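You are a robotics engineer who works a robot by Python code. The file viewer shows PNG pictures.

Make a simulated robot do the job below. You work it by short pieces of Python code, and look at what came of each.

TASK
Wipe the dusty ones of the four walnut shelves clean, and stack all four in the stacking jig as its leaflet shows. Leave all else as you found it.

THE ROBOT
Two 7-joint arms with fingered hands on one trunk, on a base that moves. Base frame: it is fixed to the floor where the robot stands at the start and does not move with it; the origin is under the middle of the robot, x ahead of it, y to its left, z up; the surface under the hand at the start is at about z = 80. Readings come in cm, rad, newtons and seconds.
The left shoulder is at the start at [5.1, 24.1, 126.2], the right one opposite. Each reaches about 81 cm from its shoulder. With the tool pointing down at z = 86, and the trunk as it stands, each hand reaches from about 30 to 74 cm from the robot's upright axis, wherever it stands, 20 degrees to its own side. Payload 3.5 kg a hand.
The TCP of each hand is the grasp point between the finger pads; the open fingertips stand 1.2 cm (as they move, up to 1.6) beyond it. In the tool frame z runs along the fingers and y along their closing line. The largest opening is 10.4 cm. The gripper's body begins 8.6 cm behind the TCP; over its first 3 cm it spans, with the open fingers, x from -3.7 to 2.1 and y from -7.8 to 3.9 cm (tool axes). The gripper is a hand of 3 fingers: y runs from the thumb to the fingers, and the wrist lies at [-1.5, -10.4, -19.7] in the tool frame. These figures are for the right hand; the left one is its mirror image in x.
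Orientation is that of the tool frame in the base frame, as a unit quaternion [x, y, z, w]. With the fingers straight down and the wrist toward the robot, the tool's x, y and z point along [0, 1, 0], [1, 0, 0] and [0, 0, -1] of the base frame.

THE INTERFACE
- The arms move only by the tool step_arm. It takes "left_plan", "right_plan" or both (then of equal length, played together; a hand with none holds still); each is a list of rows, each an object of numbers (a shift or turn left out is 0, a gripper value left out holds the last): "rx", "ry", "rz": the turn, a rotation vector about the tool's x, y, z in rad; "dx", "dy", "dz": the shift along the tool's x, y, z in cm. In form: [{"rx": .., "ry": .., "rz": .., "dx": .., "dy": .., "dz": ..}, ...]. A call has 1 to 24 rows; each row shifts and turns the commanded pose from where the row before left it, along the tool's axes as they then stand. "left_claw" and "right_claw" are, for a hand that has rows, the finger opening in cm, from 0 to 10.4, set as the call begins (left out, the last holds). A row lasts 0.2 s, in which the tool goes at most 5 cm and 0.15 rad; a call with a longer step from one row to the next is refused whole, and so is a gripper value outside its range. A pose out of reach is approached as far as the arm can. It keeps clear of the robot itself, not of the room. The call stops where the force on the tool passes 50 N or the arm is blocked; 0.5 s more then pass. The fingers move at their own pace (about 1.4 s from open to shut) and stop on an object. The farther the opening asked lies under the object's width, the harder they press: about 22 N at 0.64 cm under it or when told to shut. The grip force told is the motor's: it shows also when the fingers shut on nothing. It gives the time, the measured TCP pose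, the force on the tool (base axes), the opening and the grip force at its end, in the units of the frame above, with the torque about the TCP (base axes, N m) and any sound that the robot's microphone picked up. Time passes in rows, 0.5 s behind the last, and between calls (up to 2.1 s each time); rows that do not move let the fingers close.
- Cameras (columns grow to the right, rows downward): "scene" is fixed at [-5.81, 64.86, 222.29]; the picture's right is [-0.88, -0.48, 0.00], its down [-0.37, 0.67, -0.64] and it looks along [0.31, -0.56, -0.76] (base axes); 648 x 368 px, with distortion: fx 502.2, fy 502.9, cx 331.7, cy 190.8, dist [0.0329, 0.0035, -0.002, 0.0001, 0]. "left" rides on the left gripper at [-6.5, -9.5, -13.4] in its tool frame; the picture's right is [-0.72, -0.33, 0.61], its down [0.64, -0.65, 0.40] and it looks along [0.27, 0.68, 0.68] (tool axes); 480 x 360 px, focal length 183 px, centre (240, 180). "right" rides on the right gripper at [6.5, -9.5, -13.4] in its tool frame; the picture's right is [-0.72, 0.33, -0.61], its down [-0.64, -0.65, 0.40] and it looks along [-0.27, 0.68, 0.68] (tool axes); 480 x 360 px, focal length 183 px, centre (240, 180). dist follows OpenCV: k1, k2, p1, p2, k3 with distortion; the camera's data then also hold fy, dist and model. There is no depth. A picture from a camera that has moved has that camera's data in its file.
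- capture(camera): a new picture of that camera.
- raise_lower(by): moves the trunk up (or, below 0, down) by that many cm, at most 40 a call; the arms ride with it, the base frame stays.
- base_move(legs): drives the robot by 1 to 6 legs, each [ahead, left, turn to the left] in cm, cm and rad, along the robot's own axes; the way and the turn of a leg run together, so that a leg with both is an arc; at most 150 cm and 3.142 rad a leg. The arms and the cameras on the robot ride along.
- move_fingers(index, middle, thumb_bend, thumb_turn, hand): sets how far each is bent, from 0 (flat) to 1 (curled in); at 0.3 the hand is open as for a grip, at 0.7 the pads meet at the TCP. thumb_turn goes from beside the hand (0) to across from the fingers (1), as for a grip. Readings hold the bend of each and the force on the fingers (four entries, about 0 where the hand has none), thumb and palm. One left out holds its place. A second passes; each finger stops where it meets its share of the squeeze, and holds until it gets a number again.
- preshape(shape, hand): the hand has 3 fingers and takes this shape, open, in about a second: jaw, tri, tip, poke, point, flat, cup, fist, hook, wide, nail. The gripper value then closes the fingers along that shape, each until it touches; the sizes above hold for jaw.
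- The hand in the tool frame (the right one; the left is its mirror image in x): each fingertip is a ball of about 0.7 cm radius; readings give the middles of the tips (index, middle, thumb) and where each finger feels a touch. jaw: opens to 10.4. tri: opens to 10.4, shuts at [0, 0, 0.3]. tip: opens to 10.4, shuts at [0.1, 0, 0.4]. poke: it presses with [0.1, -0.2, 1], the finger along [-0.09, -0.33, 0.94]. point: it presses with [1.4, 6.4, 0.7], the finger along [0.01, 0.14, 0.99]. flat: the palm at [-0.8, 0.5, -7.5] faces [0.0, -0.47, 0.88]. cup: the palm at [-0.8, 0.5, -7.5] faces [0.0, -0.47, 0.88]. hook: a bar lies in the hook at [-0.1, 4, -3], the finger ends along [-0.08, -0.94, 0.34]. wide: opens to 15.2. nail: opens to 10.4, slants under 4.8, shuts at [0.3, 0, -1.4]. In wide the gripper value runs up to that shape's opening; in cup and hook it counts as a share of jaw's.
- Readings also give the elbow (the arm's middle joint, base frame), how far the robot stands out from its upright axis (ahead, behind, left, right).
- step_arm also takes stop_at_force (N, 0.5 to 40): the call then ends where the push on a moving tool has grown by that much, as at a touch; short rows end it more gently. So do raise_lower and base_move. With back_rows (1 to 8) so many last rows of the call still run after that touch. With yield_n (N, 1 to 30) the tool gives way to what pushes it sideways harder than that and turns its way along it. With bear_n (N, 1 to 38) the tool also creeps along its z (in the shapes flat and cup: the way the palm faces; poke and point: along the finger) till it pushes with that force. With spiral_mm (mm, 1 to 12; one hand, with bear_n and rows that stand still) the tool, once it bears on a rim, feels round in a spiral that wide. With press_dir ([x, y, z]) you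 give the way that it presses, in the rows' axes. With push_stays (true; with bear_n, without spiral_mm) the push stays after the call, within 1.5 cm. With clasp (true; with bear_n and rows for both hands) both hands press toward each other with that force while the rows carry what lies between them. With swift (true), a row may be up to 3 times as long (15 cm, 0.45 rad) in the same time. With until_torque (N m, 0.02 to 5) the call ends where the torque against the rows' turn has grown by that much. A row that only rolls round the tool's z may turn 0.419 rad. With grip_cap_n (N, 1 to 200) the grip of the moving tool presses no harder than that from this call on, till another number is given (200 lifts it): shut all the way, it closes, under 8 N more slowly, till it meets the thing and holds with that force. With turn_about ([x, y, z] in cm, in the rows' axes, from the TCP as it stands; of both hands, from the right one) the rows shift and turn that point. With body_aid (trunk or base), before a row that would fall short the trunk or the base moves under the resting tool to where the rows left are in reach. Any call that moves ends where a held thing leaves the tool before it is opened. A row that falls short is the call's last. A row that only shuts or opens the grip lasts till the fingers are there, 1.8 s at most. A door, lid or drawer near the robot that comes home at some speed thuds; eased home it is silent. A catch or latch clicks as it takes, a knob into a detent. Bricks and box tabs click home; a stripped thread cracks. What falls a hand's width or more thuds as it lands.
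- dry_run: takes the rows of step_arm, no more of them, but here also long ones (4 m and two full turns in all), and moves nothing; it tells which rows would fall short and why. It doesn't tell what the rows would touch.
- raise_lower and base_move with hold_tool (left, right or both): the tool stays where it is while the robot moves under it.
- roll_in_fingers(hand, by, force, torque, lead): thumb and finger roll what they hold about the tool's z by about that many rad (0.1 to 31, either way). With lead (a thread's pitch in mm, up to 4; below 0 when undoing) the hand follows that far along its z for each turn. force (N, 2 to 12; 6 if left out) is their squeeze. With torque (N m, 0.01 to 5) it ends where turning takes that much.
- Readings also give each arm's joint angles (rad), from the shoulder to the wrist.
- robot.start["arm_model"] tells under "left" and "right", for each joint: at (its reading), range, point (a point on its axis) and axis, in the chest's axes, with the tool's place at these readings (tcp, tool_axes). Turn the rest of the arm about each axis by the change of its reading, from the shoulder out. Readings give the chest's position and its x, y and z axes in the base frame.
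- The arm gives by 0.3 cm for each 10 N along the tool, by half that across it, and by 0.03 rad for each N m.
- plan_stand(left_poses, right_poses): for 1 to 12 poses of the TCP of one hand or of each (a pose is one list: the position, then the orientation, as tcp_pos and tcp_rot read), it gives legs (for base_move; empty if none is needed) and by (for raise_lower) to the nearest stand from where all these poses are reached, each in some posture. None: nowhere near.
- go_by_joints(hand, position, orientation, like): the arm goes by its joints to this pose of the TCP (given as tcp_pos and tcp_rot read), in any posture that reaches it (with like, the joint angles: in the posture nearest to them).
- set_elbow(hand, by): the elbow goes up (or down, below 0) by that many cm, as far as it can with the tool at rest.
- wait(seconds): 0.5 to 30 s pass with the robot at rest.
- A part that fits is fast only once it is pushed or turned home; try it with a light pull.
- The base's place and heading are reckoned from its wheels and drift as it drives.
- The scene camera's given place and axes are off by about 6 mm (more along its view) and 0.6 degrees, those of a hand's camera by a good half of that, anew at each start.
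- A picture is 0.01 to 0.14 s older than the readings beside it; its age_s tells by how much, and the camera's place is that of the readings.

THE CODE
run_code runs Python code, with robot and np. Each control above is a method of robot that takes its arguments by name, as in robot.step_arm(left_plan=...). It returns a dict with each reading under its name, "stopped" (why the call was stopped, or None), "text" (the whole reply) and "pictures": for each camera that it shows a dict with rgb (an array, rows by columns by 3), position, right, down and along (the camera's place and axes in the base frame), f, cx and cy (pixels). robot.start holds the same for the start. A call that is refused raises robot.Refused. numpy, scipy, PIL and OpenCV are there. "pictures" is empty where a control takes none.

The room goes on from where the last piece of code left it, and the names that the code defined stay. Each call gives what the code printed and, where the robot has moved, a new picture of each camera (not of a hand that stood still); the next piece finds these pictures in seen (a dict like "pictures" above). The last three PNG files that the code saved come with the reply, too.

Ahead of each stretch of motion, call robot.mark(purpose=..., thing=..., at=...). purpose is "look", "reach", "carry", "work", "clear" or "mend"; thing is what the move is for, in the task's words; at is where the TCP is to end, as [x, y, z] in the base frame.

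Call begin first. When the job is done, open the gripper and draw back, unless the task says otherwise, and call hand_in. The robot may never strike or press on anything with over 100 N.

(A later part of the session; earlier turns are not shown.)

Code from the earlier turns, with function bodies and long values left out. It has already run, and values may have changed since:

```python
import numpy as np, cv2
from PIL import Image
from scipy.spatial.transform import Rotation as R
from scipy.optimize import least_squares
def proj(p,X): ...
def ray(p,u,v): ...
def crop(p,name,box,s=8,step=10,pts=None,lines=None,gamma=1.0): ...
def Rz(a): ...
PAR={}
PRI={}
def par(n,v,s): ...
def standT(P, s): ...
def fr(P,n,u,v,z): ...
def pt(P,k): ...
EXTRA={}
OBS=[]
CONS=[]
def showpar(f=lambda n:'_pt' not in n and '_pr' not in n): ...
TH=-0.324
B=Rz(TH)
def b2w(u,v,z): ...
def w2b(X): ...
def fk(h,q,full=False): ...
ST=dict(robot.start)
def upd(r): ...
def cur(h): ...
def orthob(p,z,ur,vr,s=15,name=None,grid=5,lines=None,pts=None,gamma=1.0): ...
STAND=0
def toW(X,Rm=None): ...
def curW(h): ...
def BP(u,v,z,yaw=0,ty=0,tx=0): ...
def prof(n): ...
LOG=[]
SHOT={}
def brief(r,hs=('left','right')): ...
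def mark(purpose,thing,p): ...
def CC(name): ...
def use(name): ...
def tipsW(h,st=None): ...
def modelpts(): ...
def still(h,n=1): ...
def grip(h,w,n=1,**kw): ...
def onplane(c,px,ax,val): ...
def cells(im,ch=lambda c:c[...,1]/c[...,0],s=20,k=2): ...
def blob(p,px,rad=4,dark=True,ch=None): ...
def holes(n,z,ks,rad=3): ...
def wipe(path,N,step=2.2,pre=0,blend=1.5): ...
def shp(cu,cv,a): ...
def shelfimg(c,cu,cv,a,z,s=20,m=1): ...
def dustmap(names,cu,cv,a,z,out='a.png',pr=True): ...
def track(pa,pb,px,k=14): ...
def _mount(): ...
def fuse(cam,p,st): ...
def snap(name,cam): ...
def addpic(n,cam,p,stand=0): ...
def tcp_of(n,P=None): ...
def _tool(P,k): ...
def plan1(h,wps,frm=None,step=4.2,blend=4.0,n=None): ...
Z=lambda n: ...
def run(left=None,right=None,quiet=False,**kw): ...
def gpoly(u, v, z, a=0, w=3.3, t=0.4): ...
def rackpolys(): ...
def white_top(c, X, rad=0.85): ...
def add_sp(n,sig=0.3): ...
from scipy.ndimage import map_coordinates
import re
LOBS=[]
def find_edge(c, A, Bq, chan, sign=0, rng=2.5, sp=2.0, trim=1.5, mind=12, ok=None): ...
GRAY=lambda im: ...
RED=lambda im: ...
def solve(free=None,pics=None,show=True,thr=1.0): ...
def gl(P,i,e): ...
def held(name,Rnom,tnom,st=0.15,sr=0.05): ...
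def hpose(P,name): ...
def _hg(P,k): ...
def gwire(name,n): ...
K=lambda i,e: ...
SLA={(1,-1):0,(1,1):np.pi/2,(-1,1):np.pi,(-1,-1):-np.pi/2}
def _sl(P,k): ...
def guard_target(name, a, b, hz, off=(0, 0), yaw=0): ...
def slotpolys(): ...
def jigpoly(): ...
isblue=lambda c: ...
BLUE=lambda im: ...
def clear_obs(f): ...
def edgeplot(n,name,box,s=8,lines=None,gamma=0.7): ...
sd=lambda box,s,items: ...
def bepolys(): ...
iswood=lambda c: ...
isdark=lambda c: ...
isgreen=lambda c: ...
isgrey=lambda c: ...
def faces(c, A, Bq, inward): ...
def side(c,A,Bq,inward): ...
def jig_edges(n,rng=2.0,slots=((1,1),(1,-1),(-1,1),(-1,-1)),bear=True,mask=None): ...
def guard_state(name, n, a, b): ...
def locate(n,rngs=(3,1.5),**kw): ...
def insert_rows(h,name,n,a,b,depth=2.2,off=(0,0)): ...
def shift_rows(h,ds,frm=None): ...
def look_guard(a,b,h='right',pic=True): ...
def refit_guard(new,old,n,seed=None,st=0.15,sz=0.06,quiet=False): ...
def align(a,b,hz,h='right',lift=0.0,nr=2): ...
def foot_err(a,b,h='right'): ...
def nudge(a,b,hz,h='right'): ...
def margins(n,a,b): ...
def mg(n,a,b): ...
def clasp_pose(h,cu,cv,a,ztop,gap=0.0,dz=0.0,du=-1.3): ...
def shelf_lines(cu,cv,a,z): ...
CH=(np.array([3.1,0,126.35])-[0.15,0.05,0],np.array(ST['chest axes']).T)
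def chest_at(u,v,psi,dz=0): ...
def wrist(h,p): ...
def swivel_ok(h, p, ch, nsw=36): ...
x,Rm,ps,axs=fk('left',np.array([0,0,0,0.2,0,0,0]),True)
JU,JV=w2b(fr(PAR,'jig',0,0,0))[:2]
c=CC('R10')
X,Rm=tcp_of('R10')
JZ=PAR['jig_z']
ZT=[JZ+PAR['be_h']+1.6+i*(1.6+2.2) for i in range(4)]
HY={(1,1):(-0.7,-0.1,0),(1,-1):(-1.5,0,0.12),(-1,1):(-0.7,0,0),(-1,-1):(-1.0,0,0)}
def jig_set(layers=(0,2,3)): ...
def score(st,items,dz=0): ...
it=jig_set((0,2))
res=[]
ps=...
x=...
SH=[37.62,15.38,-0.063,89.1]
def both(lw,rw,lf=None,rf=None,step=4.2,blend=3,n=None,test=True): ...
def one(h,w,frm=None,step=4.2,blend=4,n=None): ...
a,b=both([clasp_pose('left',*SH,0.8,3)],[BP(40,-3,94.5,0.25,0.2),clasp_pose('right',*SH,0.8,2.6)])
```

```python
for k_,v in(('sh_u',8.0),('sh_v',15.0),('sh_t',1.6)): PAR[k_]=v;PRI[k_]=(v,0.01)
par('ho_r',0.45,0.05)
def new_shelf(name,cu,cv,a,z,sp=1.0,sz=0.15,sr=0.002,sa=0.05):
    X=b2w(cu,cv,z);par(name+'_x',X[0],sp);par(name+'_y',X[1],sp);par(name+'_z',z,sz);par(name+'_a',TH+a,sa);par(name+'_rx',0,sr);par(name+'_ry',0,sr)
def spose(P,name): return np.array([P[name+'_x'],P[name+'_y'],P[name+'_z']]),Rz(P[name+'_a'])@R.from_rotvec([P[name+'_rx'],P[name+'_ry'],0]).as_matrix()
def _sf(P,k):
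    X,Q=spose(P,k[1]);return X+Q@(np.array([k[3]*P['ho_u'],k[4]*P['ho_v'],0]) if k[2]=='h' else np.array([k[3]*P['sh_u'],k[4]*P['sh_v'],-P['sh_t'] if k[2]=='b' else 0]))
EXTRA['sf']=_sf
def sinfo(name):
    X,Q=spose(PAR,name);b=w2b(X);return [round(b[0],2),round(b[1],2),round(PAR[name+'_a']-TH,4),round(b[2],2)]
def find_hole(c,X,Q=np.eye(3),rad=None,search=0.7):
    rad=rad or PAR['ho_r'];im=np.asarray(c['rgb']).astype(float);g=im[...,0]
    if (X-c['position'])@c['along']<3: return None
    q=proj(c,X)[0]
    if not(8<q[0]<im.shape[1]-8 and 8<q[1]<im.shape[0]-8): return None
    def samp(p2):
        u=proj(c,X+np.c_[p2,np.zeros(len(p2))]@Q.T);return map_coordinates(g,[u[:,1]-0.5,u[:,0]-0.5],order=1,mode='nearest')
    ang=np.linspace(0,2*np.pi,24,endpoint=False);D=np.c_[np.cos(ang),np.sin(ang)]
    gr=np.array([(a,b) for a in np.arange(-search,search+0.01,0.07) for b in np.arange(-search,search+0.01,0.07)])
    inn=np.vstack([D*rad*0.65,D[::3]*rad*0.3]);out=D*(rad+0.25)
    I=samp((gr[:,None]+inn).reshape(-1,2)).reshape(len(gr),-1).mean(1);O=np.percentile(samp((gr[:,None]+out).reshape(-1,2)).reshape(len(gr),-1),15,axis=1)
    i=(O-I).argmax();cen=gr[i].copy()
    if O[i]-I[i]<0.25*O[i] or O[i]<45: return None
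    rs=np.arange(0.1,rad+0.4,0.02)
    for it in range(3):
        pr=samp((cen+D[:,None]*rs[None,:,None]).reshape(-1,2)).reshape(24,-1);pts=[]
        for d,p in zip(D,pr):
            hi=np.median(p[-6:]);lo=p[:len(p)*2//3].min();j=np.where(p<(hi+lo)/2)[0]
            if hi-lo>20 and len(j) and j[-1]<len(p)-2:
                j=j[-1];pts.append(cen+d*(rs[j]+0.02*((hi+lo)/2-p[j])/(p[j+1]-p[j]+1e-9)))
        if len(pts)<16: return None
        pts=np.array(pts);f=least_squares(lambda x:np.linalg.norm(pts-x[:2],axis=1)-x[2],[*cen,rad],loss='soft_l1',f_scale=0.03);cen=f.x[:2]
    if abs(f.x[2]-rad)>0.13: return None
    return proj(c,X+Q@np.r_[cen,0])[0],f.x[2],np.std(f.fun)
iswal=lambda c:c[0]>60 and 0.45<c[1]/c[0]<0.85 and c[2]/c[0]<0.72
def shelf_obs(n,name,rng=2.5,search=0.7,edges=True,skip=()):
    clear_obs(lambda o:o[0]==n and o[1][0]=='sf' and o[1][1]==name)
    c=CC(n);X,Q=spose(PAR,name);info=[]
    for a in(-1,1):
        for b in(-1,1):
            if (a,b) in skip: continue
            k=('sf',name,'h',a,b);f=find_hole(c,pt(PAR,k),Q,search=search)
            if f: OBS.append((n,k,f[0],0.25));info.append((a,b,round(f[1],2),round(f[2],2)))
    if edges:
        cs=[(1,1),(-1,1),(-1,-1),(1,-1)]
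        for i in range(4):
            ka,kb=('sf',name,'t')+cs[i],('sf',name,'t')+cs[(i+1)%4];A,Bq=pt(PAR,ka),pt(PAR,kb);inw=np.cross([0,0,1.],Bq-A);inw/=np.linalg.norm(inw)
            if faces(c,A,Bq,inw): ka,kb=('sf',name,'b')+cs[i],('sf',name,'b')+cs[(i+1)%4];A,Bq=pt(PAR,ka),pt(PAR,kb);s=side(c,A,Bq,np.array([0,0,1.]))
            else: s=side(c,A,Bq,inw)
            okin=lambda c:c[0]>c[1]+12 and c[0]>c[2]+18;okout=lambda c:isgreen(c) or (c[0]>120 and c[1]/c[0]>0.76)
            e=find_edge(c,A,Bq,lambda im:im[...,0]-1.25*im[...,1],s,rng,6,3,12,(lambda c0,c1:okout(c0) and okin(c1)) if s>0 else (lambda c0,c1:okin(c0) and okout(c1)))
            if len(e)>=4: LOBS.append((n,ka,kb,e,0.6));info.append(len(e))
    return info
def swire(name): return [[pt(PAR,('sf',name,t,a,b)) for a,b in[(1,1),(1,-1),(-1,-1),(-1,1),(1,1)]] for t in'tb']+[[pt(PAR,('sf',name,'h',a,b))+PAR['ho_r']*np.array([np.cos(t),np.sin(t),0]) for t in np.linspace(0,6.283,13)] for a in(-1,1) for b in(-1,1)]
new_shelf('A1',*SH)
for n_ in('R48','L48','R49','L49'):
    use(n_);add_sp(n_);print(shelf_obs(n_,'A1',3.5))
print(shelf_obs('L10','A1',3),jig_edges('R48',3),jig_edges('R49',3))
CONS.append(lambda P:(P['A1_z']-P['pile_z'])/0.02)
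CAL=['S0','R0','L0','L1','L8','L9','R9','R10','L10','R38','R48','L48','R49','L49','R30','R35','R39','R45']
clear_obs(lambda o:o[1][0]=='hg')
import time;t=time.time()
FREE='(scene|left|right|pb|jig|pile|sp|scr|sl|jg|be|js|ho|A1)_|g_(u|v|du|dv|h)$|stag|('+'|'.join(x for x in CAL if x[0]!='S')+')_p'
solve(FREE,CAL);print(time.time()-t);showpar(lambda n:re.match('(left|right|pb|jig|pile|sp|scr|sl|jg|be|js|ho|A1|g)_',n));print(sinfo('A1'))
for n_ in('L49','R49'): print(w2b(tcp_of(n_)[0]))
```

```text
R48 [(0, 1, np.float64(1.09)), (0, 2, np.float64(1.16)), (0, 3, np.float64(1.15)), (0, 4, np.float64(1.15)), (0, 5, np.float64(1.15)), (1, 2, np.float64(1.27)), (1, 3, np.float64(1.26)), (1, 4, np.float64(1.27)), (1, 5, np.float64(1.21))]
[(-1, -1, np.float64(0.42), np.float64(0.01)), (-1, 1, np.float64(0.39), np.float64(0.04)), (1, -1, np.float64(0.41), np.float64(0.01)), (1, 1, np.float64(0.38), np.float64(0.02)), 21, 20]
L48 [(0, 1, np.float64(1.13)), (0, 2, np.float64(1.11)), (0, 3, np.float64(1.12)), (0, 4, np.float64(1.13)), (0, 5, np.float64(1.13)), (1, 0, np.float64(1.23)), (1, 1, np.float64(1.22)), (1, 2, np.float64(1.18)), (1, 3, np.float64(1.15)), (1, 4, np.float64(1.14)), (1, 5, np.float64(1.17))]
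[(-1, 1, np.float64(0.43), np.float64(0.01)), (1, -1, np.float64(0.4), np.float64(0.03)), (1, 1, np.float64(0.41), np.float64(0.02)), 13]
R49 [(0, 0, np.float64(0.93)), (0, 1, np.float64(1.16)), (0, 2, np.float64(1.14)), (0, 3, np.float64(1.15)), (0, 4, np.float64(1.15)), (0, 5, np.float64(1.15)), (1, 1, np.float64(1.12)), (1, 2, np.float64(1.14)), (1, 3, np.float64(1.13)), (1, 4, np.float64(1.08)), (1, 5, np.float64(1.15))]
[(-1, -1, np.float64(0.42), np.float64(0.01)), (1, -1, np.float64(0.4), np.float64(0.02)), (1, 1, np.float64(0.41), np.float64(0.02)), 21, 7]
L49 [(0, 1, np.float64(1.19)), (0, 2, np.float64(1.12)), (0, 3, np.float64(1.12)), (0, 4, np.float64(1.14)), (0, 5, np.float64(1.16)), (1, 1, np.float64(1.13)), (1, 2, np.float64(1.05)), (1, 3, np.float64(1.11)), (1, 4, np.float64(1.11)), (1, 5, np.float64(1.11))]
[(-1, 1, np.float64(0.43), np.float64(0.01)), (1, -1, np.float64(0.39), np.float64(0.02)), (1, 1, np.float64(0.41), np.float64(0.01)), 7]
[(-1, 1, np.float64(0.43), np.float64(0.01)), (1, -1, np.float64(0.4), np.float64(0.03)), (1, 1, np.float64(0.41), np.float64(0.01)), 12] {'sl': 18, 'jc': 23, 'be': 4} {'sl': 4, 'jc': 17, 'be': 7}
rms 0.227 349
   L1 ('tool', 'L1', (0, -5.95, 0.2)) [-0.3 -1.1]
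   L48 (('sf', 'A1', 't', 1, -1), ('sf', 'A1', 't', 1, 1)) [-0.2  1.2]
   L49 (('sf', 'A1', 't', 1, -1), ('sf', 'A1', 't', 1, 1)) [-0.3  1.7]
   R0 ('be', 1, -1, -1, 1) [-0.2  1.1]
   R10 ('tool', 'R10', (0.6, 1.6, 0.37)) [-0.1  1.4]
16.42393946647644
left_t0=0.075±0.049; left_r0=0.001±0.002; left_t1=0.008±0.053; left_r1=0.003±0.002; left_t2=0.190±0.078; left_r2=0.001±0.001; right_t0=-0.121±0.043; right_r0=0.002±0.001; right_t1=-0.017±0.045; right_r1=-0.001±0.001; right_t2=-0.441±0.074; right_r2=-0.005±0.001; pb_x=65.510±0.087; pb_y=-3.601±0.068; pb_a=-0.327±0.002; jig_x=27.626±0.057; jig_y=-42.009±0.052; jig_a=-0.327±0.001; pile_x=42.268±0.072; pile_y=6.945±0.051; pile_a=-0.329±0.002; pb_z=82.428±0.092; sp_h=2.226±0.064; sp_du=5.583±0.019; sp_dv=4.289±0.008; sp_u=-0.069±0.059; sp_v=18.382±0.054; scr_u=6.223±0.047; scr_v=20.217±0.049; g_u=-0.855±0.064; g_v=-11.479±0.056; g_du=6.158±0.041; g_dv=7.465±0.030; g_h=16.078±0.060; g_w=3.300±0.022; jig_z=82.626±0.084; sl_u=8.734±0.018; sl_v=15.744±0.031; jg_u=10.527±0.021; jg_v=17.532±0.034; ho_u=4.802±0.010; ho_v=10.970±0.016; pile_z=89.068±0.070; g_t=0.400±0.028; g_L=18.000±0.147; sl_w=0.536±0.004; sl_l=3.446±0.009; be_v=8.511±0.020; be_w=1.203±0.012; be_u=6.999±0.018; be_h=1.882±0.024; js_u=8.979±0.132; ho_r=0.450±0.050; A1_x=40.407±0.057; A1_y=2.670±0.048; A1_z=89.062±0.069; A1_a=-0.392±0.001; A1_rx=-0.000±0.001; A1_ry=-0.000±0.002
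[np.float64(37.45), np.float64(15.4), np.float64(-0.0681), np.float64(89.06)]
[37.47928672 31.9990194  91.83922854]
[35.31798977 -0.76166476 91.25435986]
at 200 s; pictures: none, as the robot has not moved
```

```python
PAR['ho_r']=0.42;PRI['ho_r']=(0.42,0.01)
SH=sinfo('A1')
a,b=both([clasp_pose('left',*SH,0.6,0.8),clasp_pose('left',*SH,0.25,0.03)],[clasp_pose('right',*SH,0.6,0.8),clasp_pose('right',*SH,0.25,0.03)],tcp_of('L49'),tcp_of('R49'),n=4)
run(a,b)
def mid_about():
    Xl,_=cur('left');Xr,Rr_=cur('right');return [float(x) for x in Rr_.T@((Xl-Xr)/2)]
def show_hands():
    for h in('left','right'): print('  ',h,ST[h+'_fingertips'],ST[h+'_finger forces'],ST.get(h+'_touch'))
run(Z(5),Z(5),clasp=True,bear_n=12,turn_about=mid_about());show_hands()
```

```text
left uvz [37.21 31.49 88.82] yaw -0.065 F [ 1.2 -0.3  2.3] T [0.03, 0.09, -0.01] open 7.34 gf 0.1 elbow [  3.  52. 115.] q [ 0.96  1.   -1.34  1.92  0.87 -0.7   0.75]
right uvz [34.76 -0.65 88.78] yaw -0.072 F [ 0.4 -1.   0.1] T [0.0, -0.01, -0.01] open 6.96 gf 0.0 elbow [ 19. -32.  98.] q [ 0.11  0.5  -0.88  2.39 -0.26 -1.66  1.4 ]
  > left joints allow a turn about the tool's z of: [0.175, -2.618]
  > right joints allow a turn about the tool's z of: [0.698, -1.571]
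left uvz [37.2  30.87 88.74] yaw -0.066 F [0.2 9.7 2.8] T [0.06, 0.09, 0.05] open 7.23 gf 6.4 elbow [  4.  51. 114.] q [ 0.96  0.98 -1.34  1.94  0.84 -0.73  0.78]
right uvz [35.01  0.06 88.81] yaw -0.079 F [ -1.3 -10.9   0.6] T [-0.02, 0.04, -0.1] open 6.99 gf 6.4 elbow [ 19. -31.  99.] q [ 0.13  0.46 -0.89  2.38 -0.27 -1.69  1.4 ]
  > left joints allow a turn about the tool's z of: [0.349, -2.443]
  > right joints allow a turn about the tool's z of: [0.524, -1.745]
   left [[0.13, 4.21, 0.41], [0.83, -0.34, -4.66], [0.23, -4.31, 0.35]] [6.3, 0.0, 0.0, 0.1, 6.5, 0.0] [[-0.27, 4.21, 0.46], None, [-0.04, -4.42, 0.53]]
   right [[-0.12, 4.1, 0.4], [-0.93, -0.4, -4.72], [-0.3, -4.26, 0.34]] [7.2, 0.0, 0.0, 0.1, 4.9, 0.1] [[0.26, 4.21, 0.59], None, [0.16, -4.27, 0.43]]
at 202 s; pictures: scene, right, left
```

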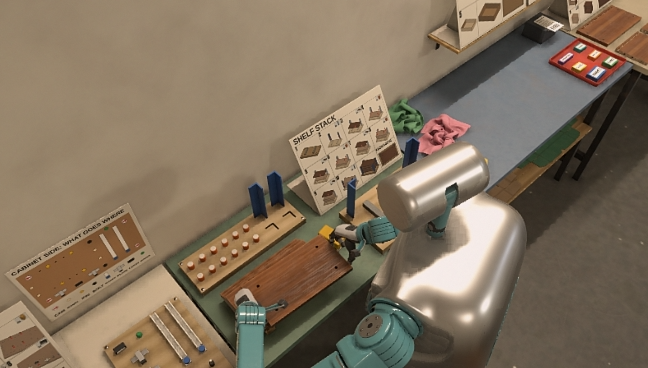

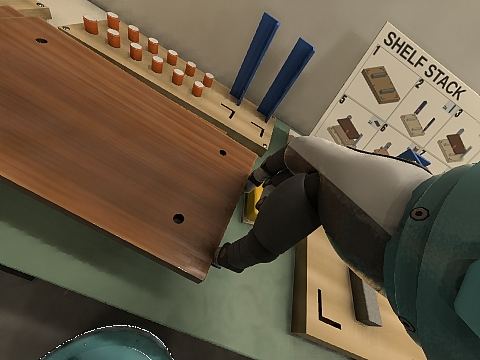

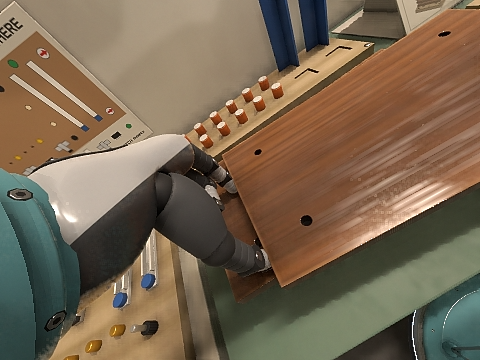

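```python
def carry_rows(steps):
    # steps: list of (du,dv,dz, rotation vector in bench axes) for the point between the hands
    out={}
    for h in('left','right'):
        Rm=curW(h)[1];rows=[]
        for s in steps:
            d=Rm.T@(B@np.array(s[:3],float));w=B@np.array(s[3] if len(s)>3 else (0,0,0),float);r_=Rm.T@w
            rows.append(dict(zip(('dx','dy','dz','rx','ry','rz'),map(float,np.r_[d,r_]))));Rm=R.from_rotvec(w).as_matrix()@Rm
        out[h]=rows
    return out
def spread(d,rot=(0,0,0),n=4):
    w=np.diff(np.r_[0,prof(n)]);return [tuple(np.array(d,float)*x)+(tuple(np.array(rot,float)*x),) for x in w]
def carry(steps,N=13,**kw):
    c=carry_rows(steps);r=run(c['left'],c['right'],clasp=True,bear_n=N,turn_about=mid_about(),**kw);show_hands();return r
JU,JV=w2b(fr(PAR,'jig',0,0,0))[:2];JA=PAR['jig_a']-TH;JZ=PAR['jig_z'];ZT=[JZ+PAR['be_h']+1.6+i*(1.6+2.2) for i in range(4)];print(JU,JV,JA,ZT)
mark('carry','first shelf',BP(JU,JV,ZT[0]))
carry([(0,0,0.3),(0,0,0.5),(0,0,0.6)]+spread((0,0,0.4),(0,0,0.066),4))
```

```text
39.56323638910932 -31.028512547040823 -0.00344813232583302 [np.float64(86.10873342597537), np.float64(89.90873342597537), np.float64(93.70873342597537), np.float64(97.50873342597538)]
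left uvz [36.2  30.77 90.13] yaw 0.008 F [-0.1 12.8 -2.1] T [0.07, 0.01, 0.17] open 6.61 gf 0.8 elbow [  3.  52. 115.] q [ 0.93  1.02 -1.3   2.03  0.75 -0.8   0.92]
right uvz [35.98  0.35 90.3 ] yaw -0.013 F [ -0.3 -12.3  -2.6] T [-0.05, 0.05, -0.18] open 6.9 gf 1.0 elbow [ 20. -31.  99.] q [ 0.17  0.48 -0.84  2.4  -0.18 -1.69  1.33]
  > left joints allow a turn about the tool's z of: [0.349, -2.269]
  > right joints allow a turn about the tool's z of: [0.524, -5.934]
   left [[0.31, 4.13, 0.37], [0.86, -0.42, -4.89], [0.54, -4.02, 0.28]] [8.5, 0.0, 0.0, 0.1, 4.2, 0.0] [[-0.19, 4.05, 0.5], None, [-0.11, -3.96, 0.38]]
   right [[-0.27, 4.15, 0.34], [-0.88, -0.41, -4.86], [-0.52, -4.09, 0.23]] [8.4, 0.0, 0.0, 0.1, 4.3, 0.0] [[0.11, 4.08, 0.5], None, [0.08, -4.11, 0.38]]
at 204 s; pictures: scene, right, left
```

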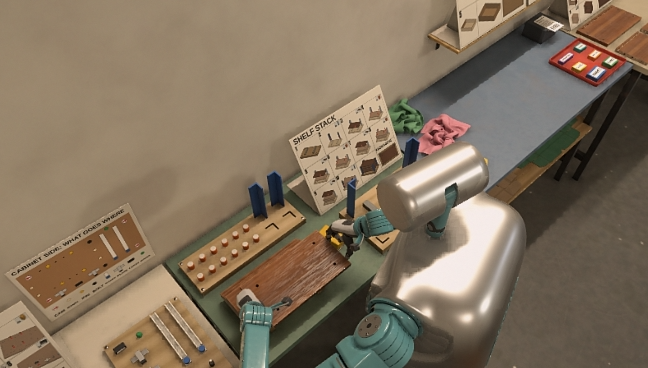

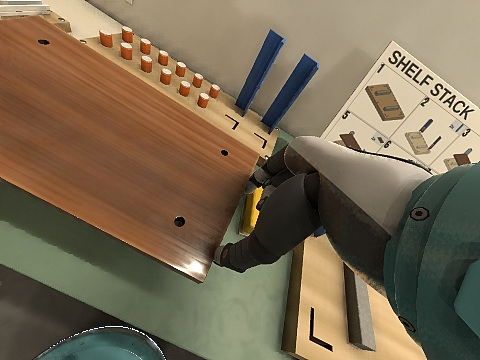

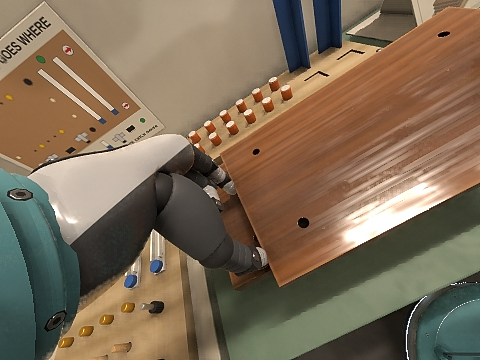

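```python
def look_shelf(name,prev,tag,guess=None,sz=0.4,hands=('left','right'),search=0.9,sp=1.0):
    g_=guess or sinfo(prev);new_shelf(name,*g_,sp=sp,sz=sz,sr=0.03);ns=[]
    for h in hands:
        n_=h[0].upper()+str(tag);snap(n_,h);use(n_);ns.append(n_)
    return ns
ns=look_shelf('A2','A1',50,[37.45,15.45,-0.002,90.6])
for n_ in ns: add_sp(n_)
for s_ in(0.9,0.4):
    for n_ in ns: print(shelf_obs(n_,'A2',3,s_))
    solve('A2_|L50|R50',ns)
print(sinfo('A2'),PAR['A2_rx'],PAR['A2_ry'])
snap('S50','scene');orthob(CC('S50'),80.2,(-20,80),(-130,50),7,'a.png',grid=10)
```

```text
L50 [(0, 1, np.float64(1.12)), (0, 2, np.float64(1.11)), (0, 3, np.float64(1.14)), (0, 4, np.float64(1.14)), (0, 5, np.float64(1.16)), (1, 0, np.float64(1.14)), (1, 1, np.float64(1.11)), (1, 2, np.float64(1.1)), (1, 3, np.float64(1.1)), (1, 4, np.float64(1.16)), (1, 5, np.float64(1.11))]
R50 [(0, 1, np.float64(1.16)), (0, 2, np.float64(1.14)), (0, 3, np.float64(1.07)), (0, 4, np.float64(1.13)), (0, 5, np.float64(1.13)), (1, 0, np.float64(1.12)), (1, 1, np.float64(1.12)), (1, 2, np.float64(1.08)), (1, 3, np.float64(1.13)), (1, 4, np.float64(1.12)), (1, 5, np.float64(1.13))]
[(-1, 1, np.float64(0.41), np.float64(0.01)), (1, -1, np.float64(0.42), np.float64(0.01)), (1, 1, np.float64(0.42), np.float64(0.02)), 4, 35]
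[(-1, -1, np.float64(0.41), np.float64(0.01)), (1, -1, np.float64(0.43), np.float64(0.01)), (1, 1, np.float64(0.43), np.float64(0.03)), 5, 5, 40]
rms 0.257 33
   L50 (('sf', 'A2', 't', 1, 1), ('sf', 'A2', 't', -1, 1)) [-0.8  1.1]
   R50 (('sf', 'A2', 't', 1, 1), ('sf', 'A2', 't', -1, 1)) [1.  0.9]
[(-1, 1, np.float64(0.43), np.float64(0.01)), (1, -1, np.float64(0.41), np.float64(0.02)), (1, 1, np.float64(0.41), np.float64(0.01)), 5, 35]
[(-1, -1, np.float64(0.43), np.float64(0.01)), (1, -1, np.float64(0.42), np.float64(0.02)), (1, 1, np.float64(0.42), np.float64(0.02)), 5, 12, 39]
rms 0.336 33
   L50 (('sf', 'A2', 't', 1, 1), ('sf', 'A2', 't', -1, 1)) [-1.4  1.8]
[np.float64(37.69), np.float64(15.53), np.float64(-0.0036), np.float64(90.27)] 0.00013456027767774602 -0.060125453002560884
at 204 s; pictures: a.png
```

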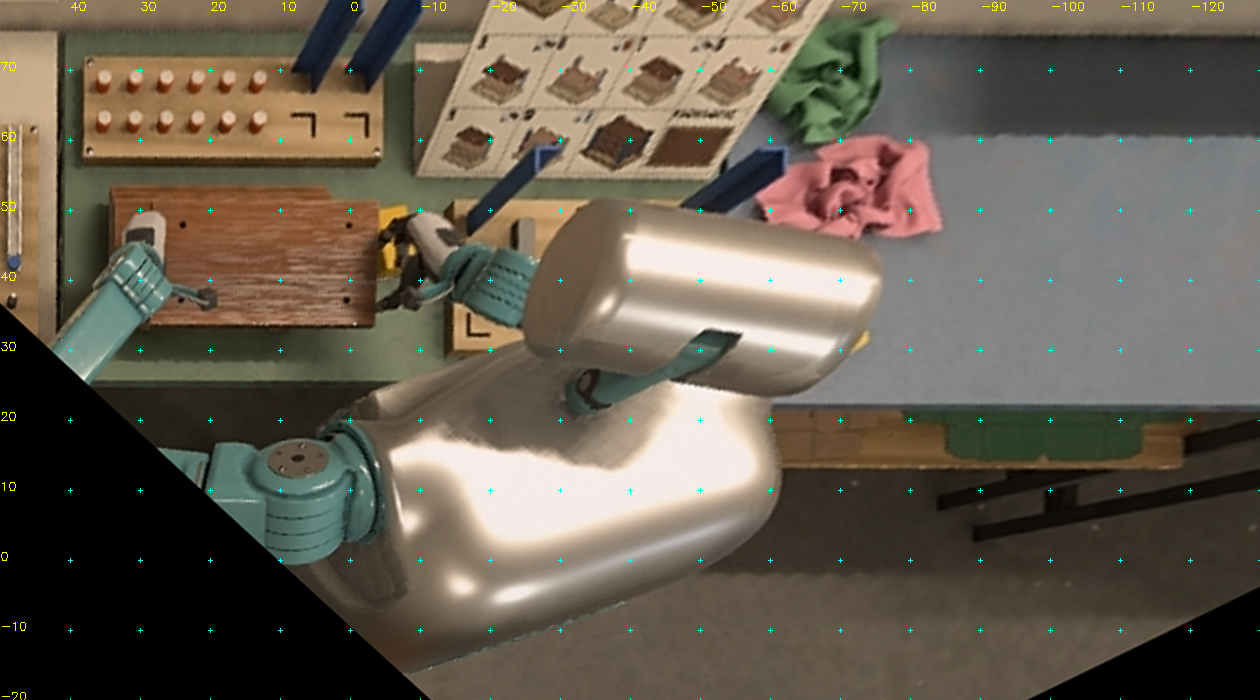

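```python
upd(robot.wait(seconds=2));show_hands();print(ST['left_mean force'],ST['right_mean force'])
ns=look_shelf('A3','A2',51)
for n_ in ns: add_sp(n_)
for s_ in(0.9,0.4):
    for n_ in ns: shelf_obs(n_,'A3',3,s_,edges=False)
    solve('A3_|L51|R51',ns)
clear_obs(lambda o:len(o)==5 and o[1][0]=='sf');solve('A2_|L50|R50',['L50','R50'])
for k_ in('A2','A3'): print(sinfo(k_),PAR[k_+'_rx'],PAR[k_+'_ry'])
crop(CC('R51'),'a.png',(150,130,300,300),7,lines=swire('A3'),pts=tipsW('right'),gamma=0.7)
crop(CC('L51'),'b.png',(180,130,330,300),7,lines=swire('A3'),pts=tipsW('left'),gamma=0.7)
```

```text
left [[0.31, 4.13, 0.37], [0.86, -0.42, -4.89], [0.51, -3.99, 0.21]] [8.2, 0.0, 0.1, 0.1, 4.4, 0.1] [[-0.08, 4.06, 0.49], None, [-0.1, -3.97, 0.42]]
   right [[-0.27, 4.15, 0.34], [-0.93, -0.38, -4.82], [-0.52, -4.09, 0.23]] [8.2, 0.0, 0.0, 0.0, 4.4, 0.0] [[0.03, 3.99, 0.43], None, [0.09, -4.15, 0.33]]
[4.08, 11.98, -2.5] [-4.07, -12.08, -2.37]
L51 [(0, 1, np.float64(1.15)), (0, 2, np.float64(1.14)), (0, 3, np.float64(1.13)), (0, 4, np.float64(1.12)), (0, 5, np.float64(1.2)), (1, 0, np.float64(1.14)), (1, 1, np.float64(1.11)), (1, 2, np.float64(1.09)), (1, 3, np.float64(1.09)), (1, 4, np.float64(1.13)), (1, 5, np.float64(1.13))]
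R51 [(0, 1, np.float64(1.2)), (0, 2, np.float64(1.13)), (0, 3, np.float64(1.12)), (0, 4, np.float64(1.14)), (0, 5, np.float64(1.12)), (1, 0, np.float64(1.22)), (1, 1, np.float64(1.1)), (1, 2, np.float64(1.12)), (1, 3, np.float64(1.09)), (1, 4, np.float64(1.13)), (1, 5, np.float64(1.16))]
rms 0.119 28
rms 0.119 28
rms 0.055 28
[np.float64(37.7), np.float64(15.54), np.float64(-0.0039), np.float64(90.28)] -0.001518263694354415 -0.05702521902287396
[np.float64(37.73), np.float64(15.55), np.float64(-0.0036), np.float64(90.23)] -0.0005010868244139193 -0.058506654321081965
at 206 s; pictures: scene, a.png, b.png
```

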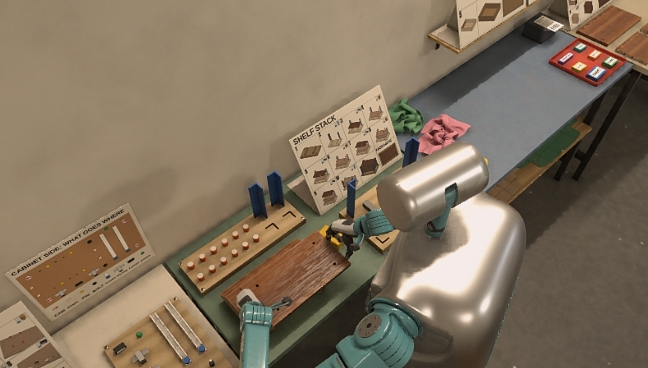

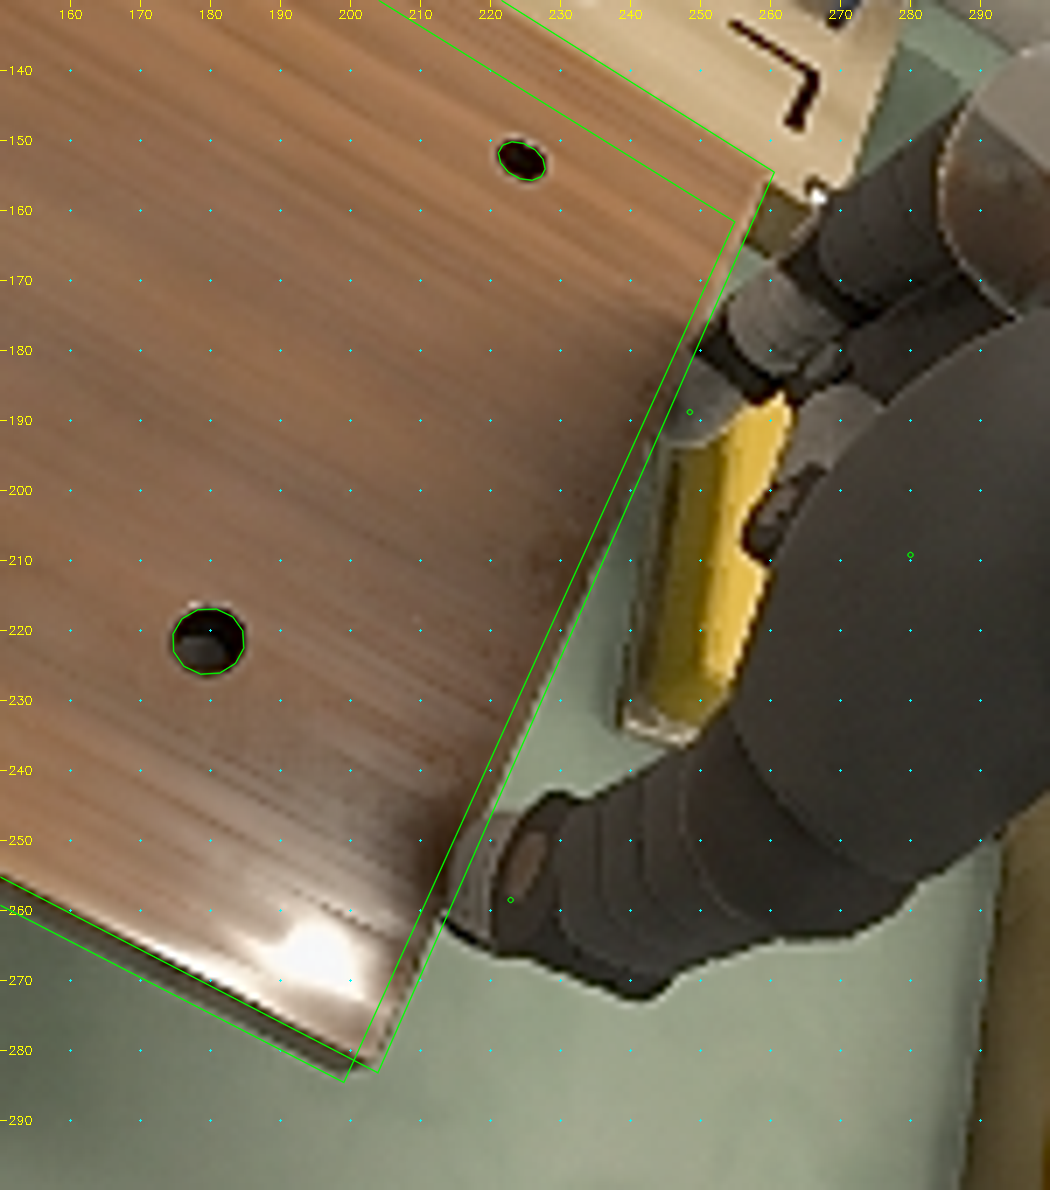

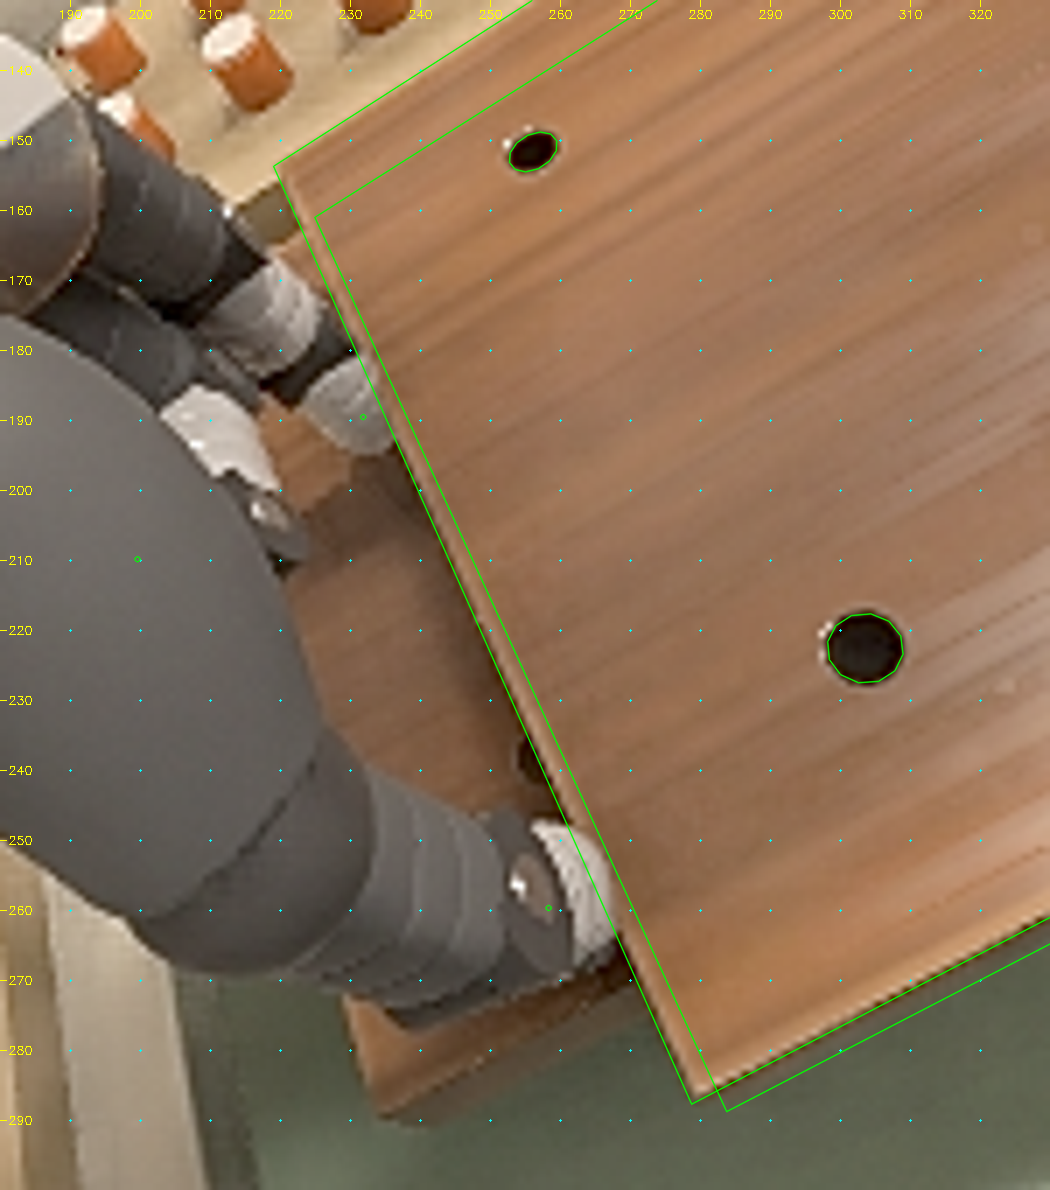

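```python
upd(robot.wait(seconds=5));show_hands()
snap('L52','left');snap('R52','right')
for h,px in(('L',[(256,152),(303,223)]),('R',[(224,153),(180,221)])):
    print(h,track(SHOT[h+'50'][1],SHOT[h+'51'][1],px,21).round(2).tolist(),track(SHOT[h+'51'][1],SHOT[h+'52'][1],px,21).round(2).tolist())
for h in('left','right'): print(R.from_matrix(B.T@curW(h)[1]@clasp_pose(h,0,0,0,0)[1].T@B).as_rotvec().round(3))
```

```text
left [[0.31, 4.13, 0.37], [0.86, -0.42, -4.89], [0.51, -3.99, 0.21]] [8.2, 0.0, 0.1, 0.0, 4.4, 0.0] [[-0.09, 4.12, 0.52], None, [-0.13, -3.98, 0.54]]
   right [[-0.27, 4.15, 0.34], [-0.93, -0.38, -4.82], [-0.52, -4.09, 0.23]] [8.2, 0.0, 0.0, 0.0, 4.4, 0.0] [[0.1, 4.08, 0.52], None, [0.07, -4.08, 0.37]]
L [[0.05, -0.12], [0.02, -0.23]] [[0.01, -0.03], [0.01, -0.01]]
R [[-0.02, 0.04], [0.07, -0.22]] [[0.01, 0.02], [0.0, 0.01]]
[0.013 0.004 0.008]
[-0.008  0.005 -0.013]
at 211 s; pictures: scene
```

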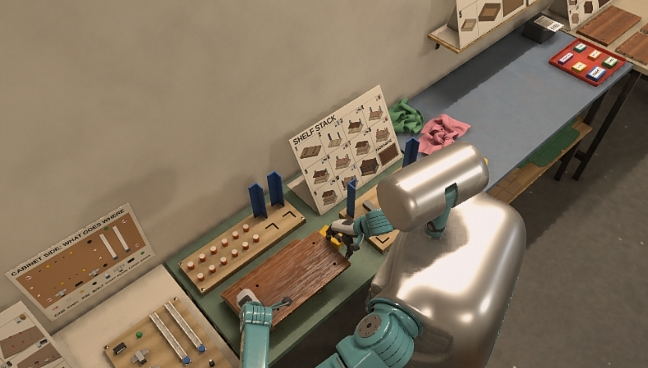

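```python
def robot_pose():
    x,y,a=ST['robot x, y, heading'];X,Q=toW(np.array([x,y,0.]),Rz(a));return w2b(X)[:2],np.arctan2(Q[1,0],Q[0,0])-TH
def new_stand(sp=1.0,sa=0.02):
    global STAND
    Q,t=standT(PAR,STAND);x,y,a=ST['robot x, y, heading'];c=np.array([x,y,0.]);STAND+=1;s=STAND
    d=Q@c+t-c;par(f'st{s}_cx',x,1e-5);par(f'st{s}_cy',y,1e-5);par(f'st{s}_x',d[0],sp);par(f'st{s}_y',d[1],sp);par(f'st{s}_a',np.arctan2(Q[1,0],Q[0,0]),sa)
def legs_to(targets):
    p,ps=robot_pose();legs=[]
    for u,v,a in targets:
        a=ps if a is None else a;d=Rz(-ps)[:2,:2]@(np.array([u,v])-p);t=a-ps
        if abs(t)>1e-4:
            M=np.array([[np.sin(t),-(1-np.cos(t))],[1-np.cos(t),np.sin(t)]])/t;d=np.linalg.solve(M,d)
        legs.append([float(d[0]),float(d[1]),float(t)]);p,ps=np.array([u,v]),a
    return legs
def drive(targets,**kw):
    lg=legs_to(targets);r=upd(robot.base_move(legs=lg,**kw));LOG.append(r);new_stand();print(np.round(lg,2).tolist(),'->',robot_pose());brief(r);return r
p,ps=robot_pose();print(p,ps);s_=sinfo('A3')
drive([(p[0]+34.6-s_[0],p[1]-8,None),(p[0]+34.6-s_[0],p[1]+JV-s_[1],None)]);show_hands()
snap('L53','left');snap('R53','right')
def gstand(a,b,z): 
    Q=Rz(PAR['jig_a']+SLA[(a,b)]);m=(PAR['sl_w']-PAR['g_t'])/2;o=pt(PAR,('sl',a,b,0))+Q@np.array([-m,m,z]);return [o+Q@gl(PAR,i%6,0) for i in range(7)]
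def jigwire(): return slotpolys()+jigpoly()+bepolys()+[gstand(1,b,15.8) for b in(-1,1)]
crop(CC('R53'),'a.png',(0,0,480,360),3,step=20,lines=jigwire())
crop(CC('L53'),'b.png',(0,0,480,360),3,step=20,lines=jigwire())
```

```text
[0.12627739 0.09515262] 0.323
[[-5.51, -6.59, 0.0], [-12.25, -36.58, 0.0]] -> (array([ -2.99346192, -46.93505285]), np.float64(0.328))
left uvz [ 32.87 -16.26  90.33] yaw 0.013 F [-0.3 12.  -2.2] T [0.08, 0.02, 0.15] open 6.57 gf 0.5 elbow [ -0.   5. 114.] q [ 0.93  1.02 -1.3   2.04  0.74 -0.81  0.92]
right uvz [ 32.88 -46.52  90.41] yaw -0.009 F [ -0.2 -12.   -2.6] T [-0.06, 0.04, -0.13] open 6.96 gf 0.5 elbow [ 17. -78.  99.] q [ 0.18  0.48 -0.85  2.4  -0.18 -1.69  1.32]
   left [[0.31, 4.13, 0.37], [0.86, -0.42, -4.89], [0.51, -3.99, 0.21]] [8.2, 0.1, 0.0, 0.1, 4.4, 0.0] [[-0.05, 4.02, 0.52], None, [-0.17, -3.97, 0.39]]
   right [[-0.27, 4.15, 0.34], [-0.93, -0.38, -4.82], [-0.52, -4.09, 0.23]] [7.9, 0.0, 0.0, 0.1, 4.2, 0.0] [[0.09, 4.15, 0.4], None, [0.08, -4.15, 0.42]]
at 215 s; pictures: scene, right, left, a.png, b.png
```

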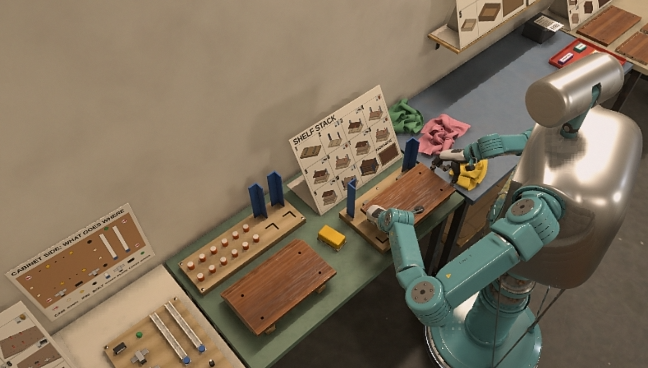

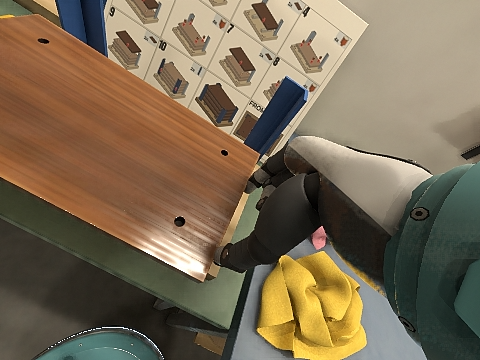

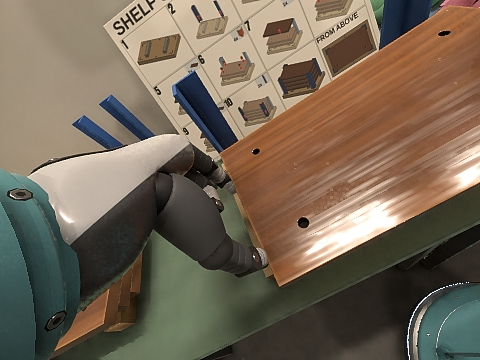

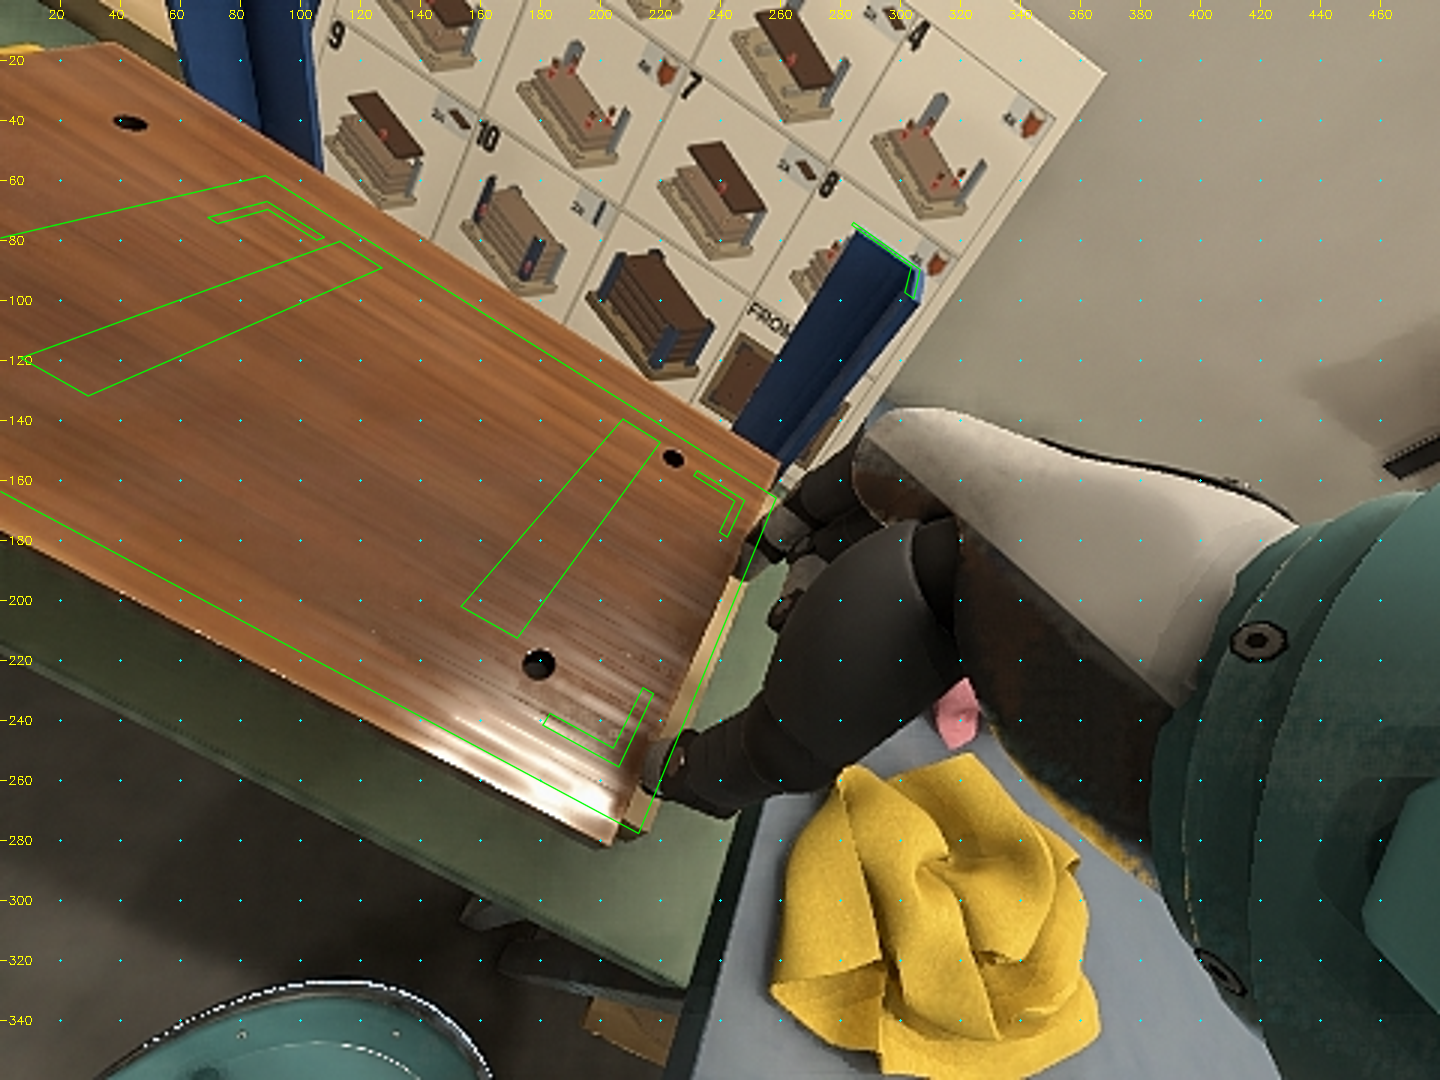

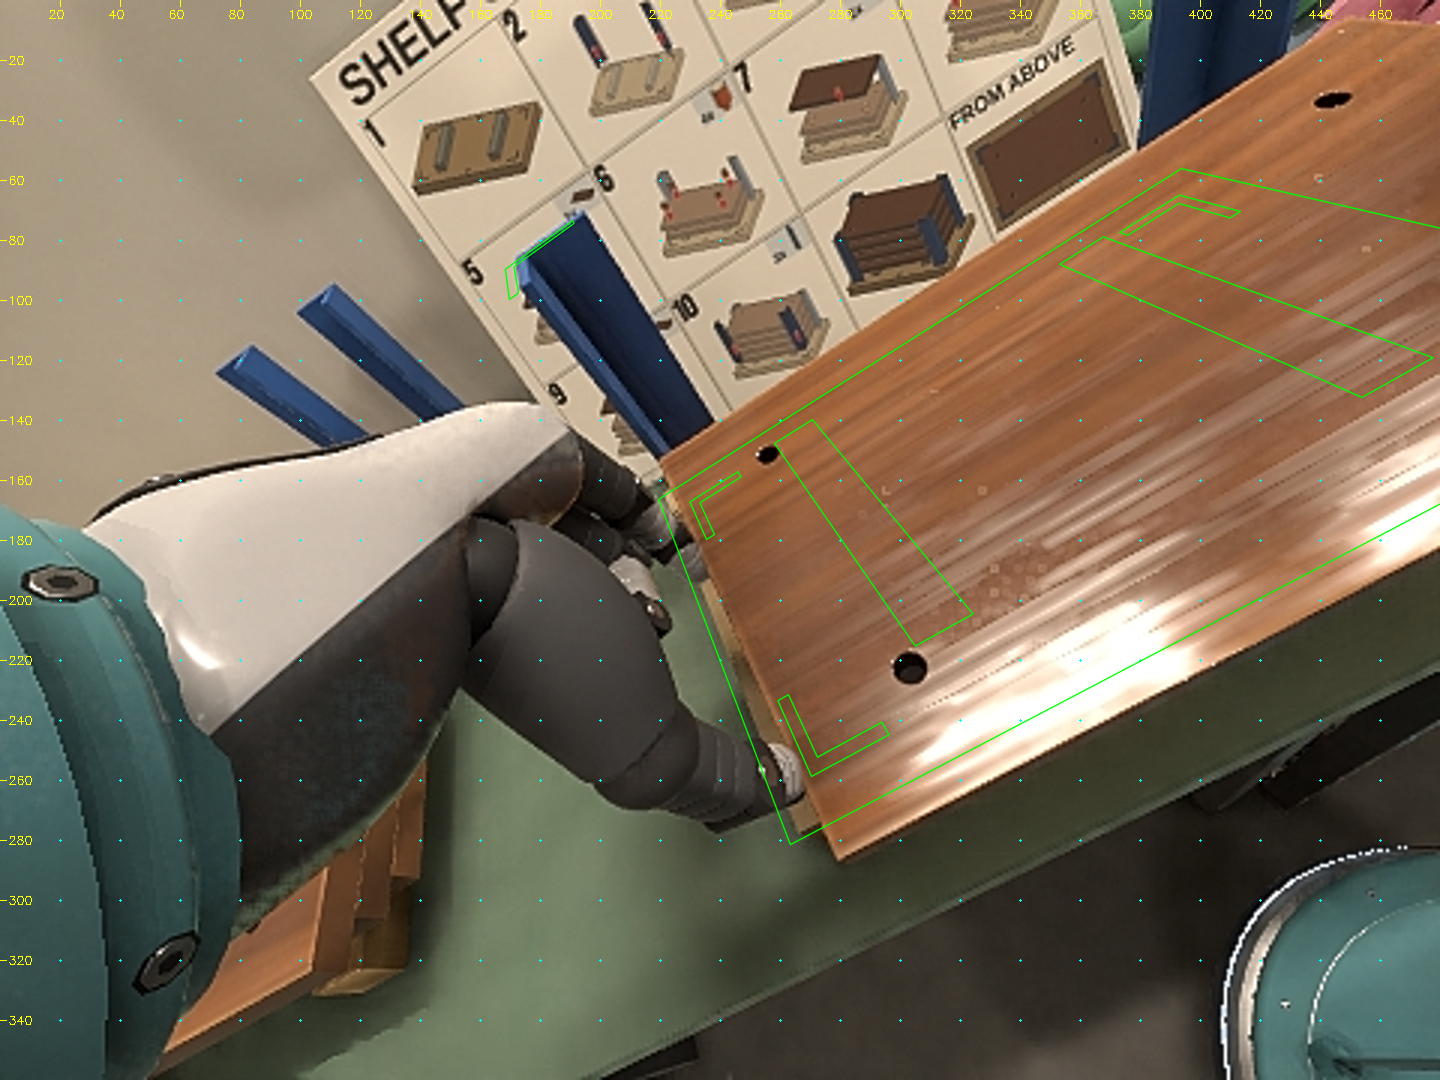

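```python
par('lf_u',55,1.0);par('lf_s',0.52,0.05);par('lf_a',0,0.03)
def lplane(P):
    Q=Rz(TH+P['lf_a']);o=b2w(P['lf_u'],-30,80.3);e1=Q@np.array([0,-1.,0]);e2=Q@np.array([np.sin(P['lf_s']),0,np.cos(P['lf_s'])]);return o,e1,e2
LS=12.;LW=(-22,22,0,32)
def lrect(c):
    o,e1,e2=lplane(PAR);s=np.arange(LW[0],LW[1],1/LS);t=np.arange(LW[3],LW[2],-1/LS);S_,T_=np.meshgrid(s,t)
    pts=o+S_.reshape(-1,1)*e1+T_.reshape(-1,1)*e2;uv=proj(c,pts).astype(np.float32)-0.5;uv[(pts-c['position'])@c['along']<1]=-100
    im=cv2.remap(np.asarray(c['rgb']).astype(np.uint8),uv[:,0].reshape(S_.shape),uv[:,1].reshape(S_.shape),cv2.INTER_CUBIC)
    ok=((uv[:,0]>3)&(uv[:,0]<c['rgb'].shape[1]-4)&(uv[:,1]>3)&(uv[:,1]<c['rgb'].shape[0]-4)).reshape(S_.shape)
    return im,ok
use('L53');use('R53')
Image.fromarray(np.vstack([np.hstack([lrect(CC(n_))[0] for n_ in r_]) for r_ in(('R30','R35','L1'),('R10','L53','R53'),('R49','R39','R0'))])).save('a.png')
```

```text
at 215 s; pictures: a.png
```

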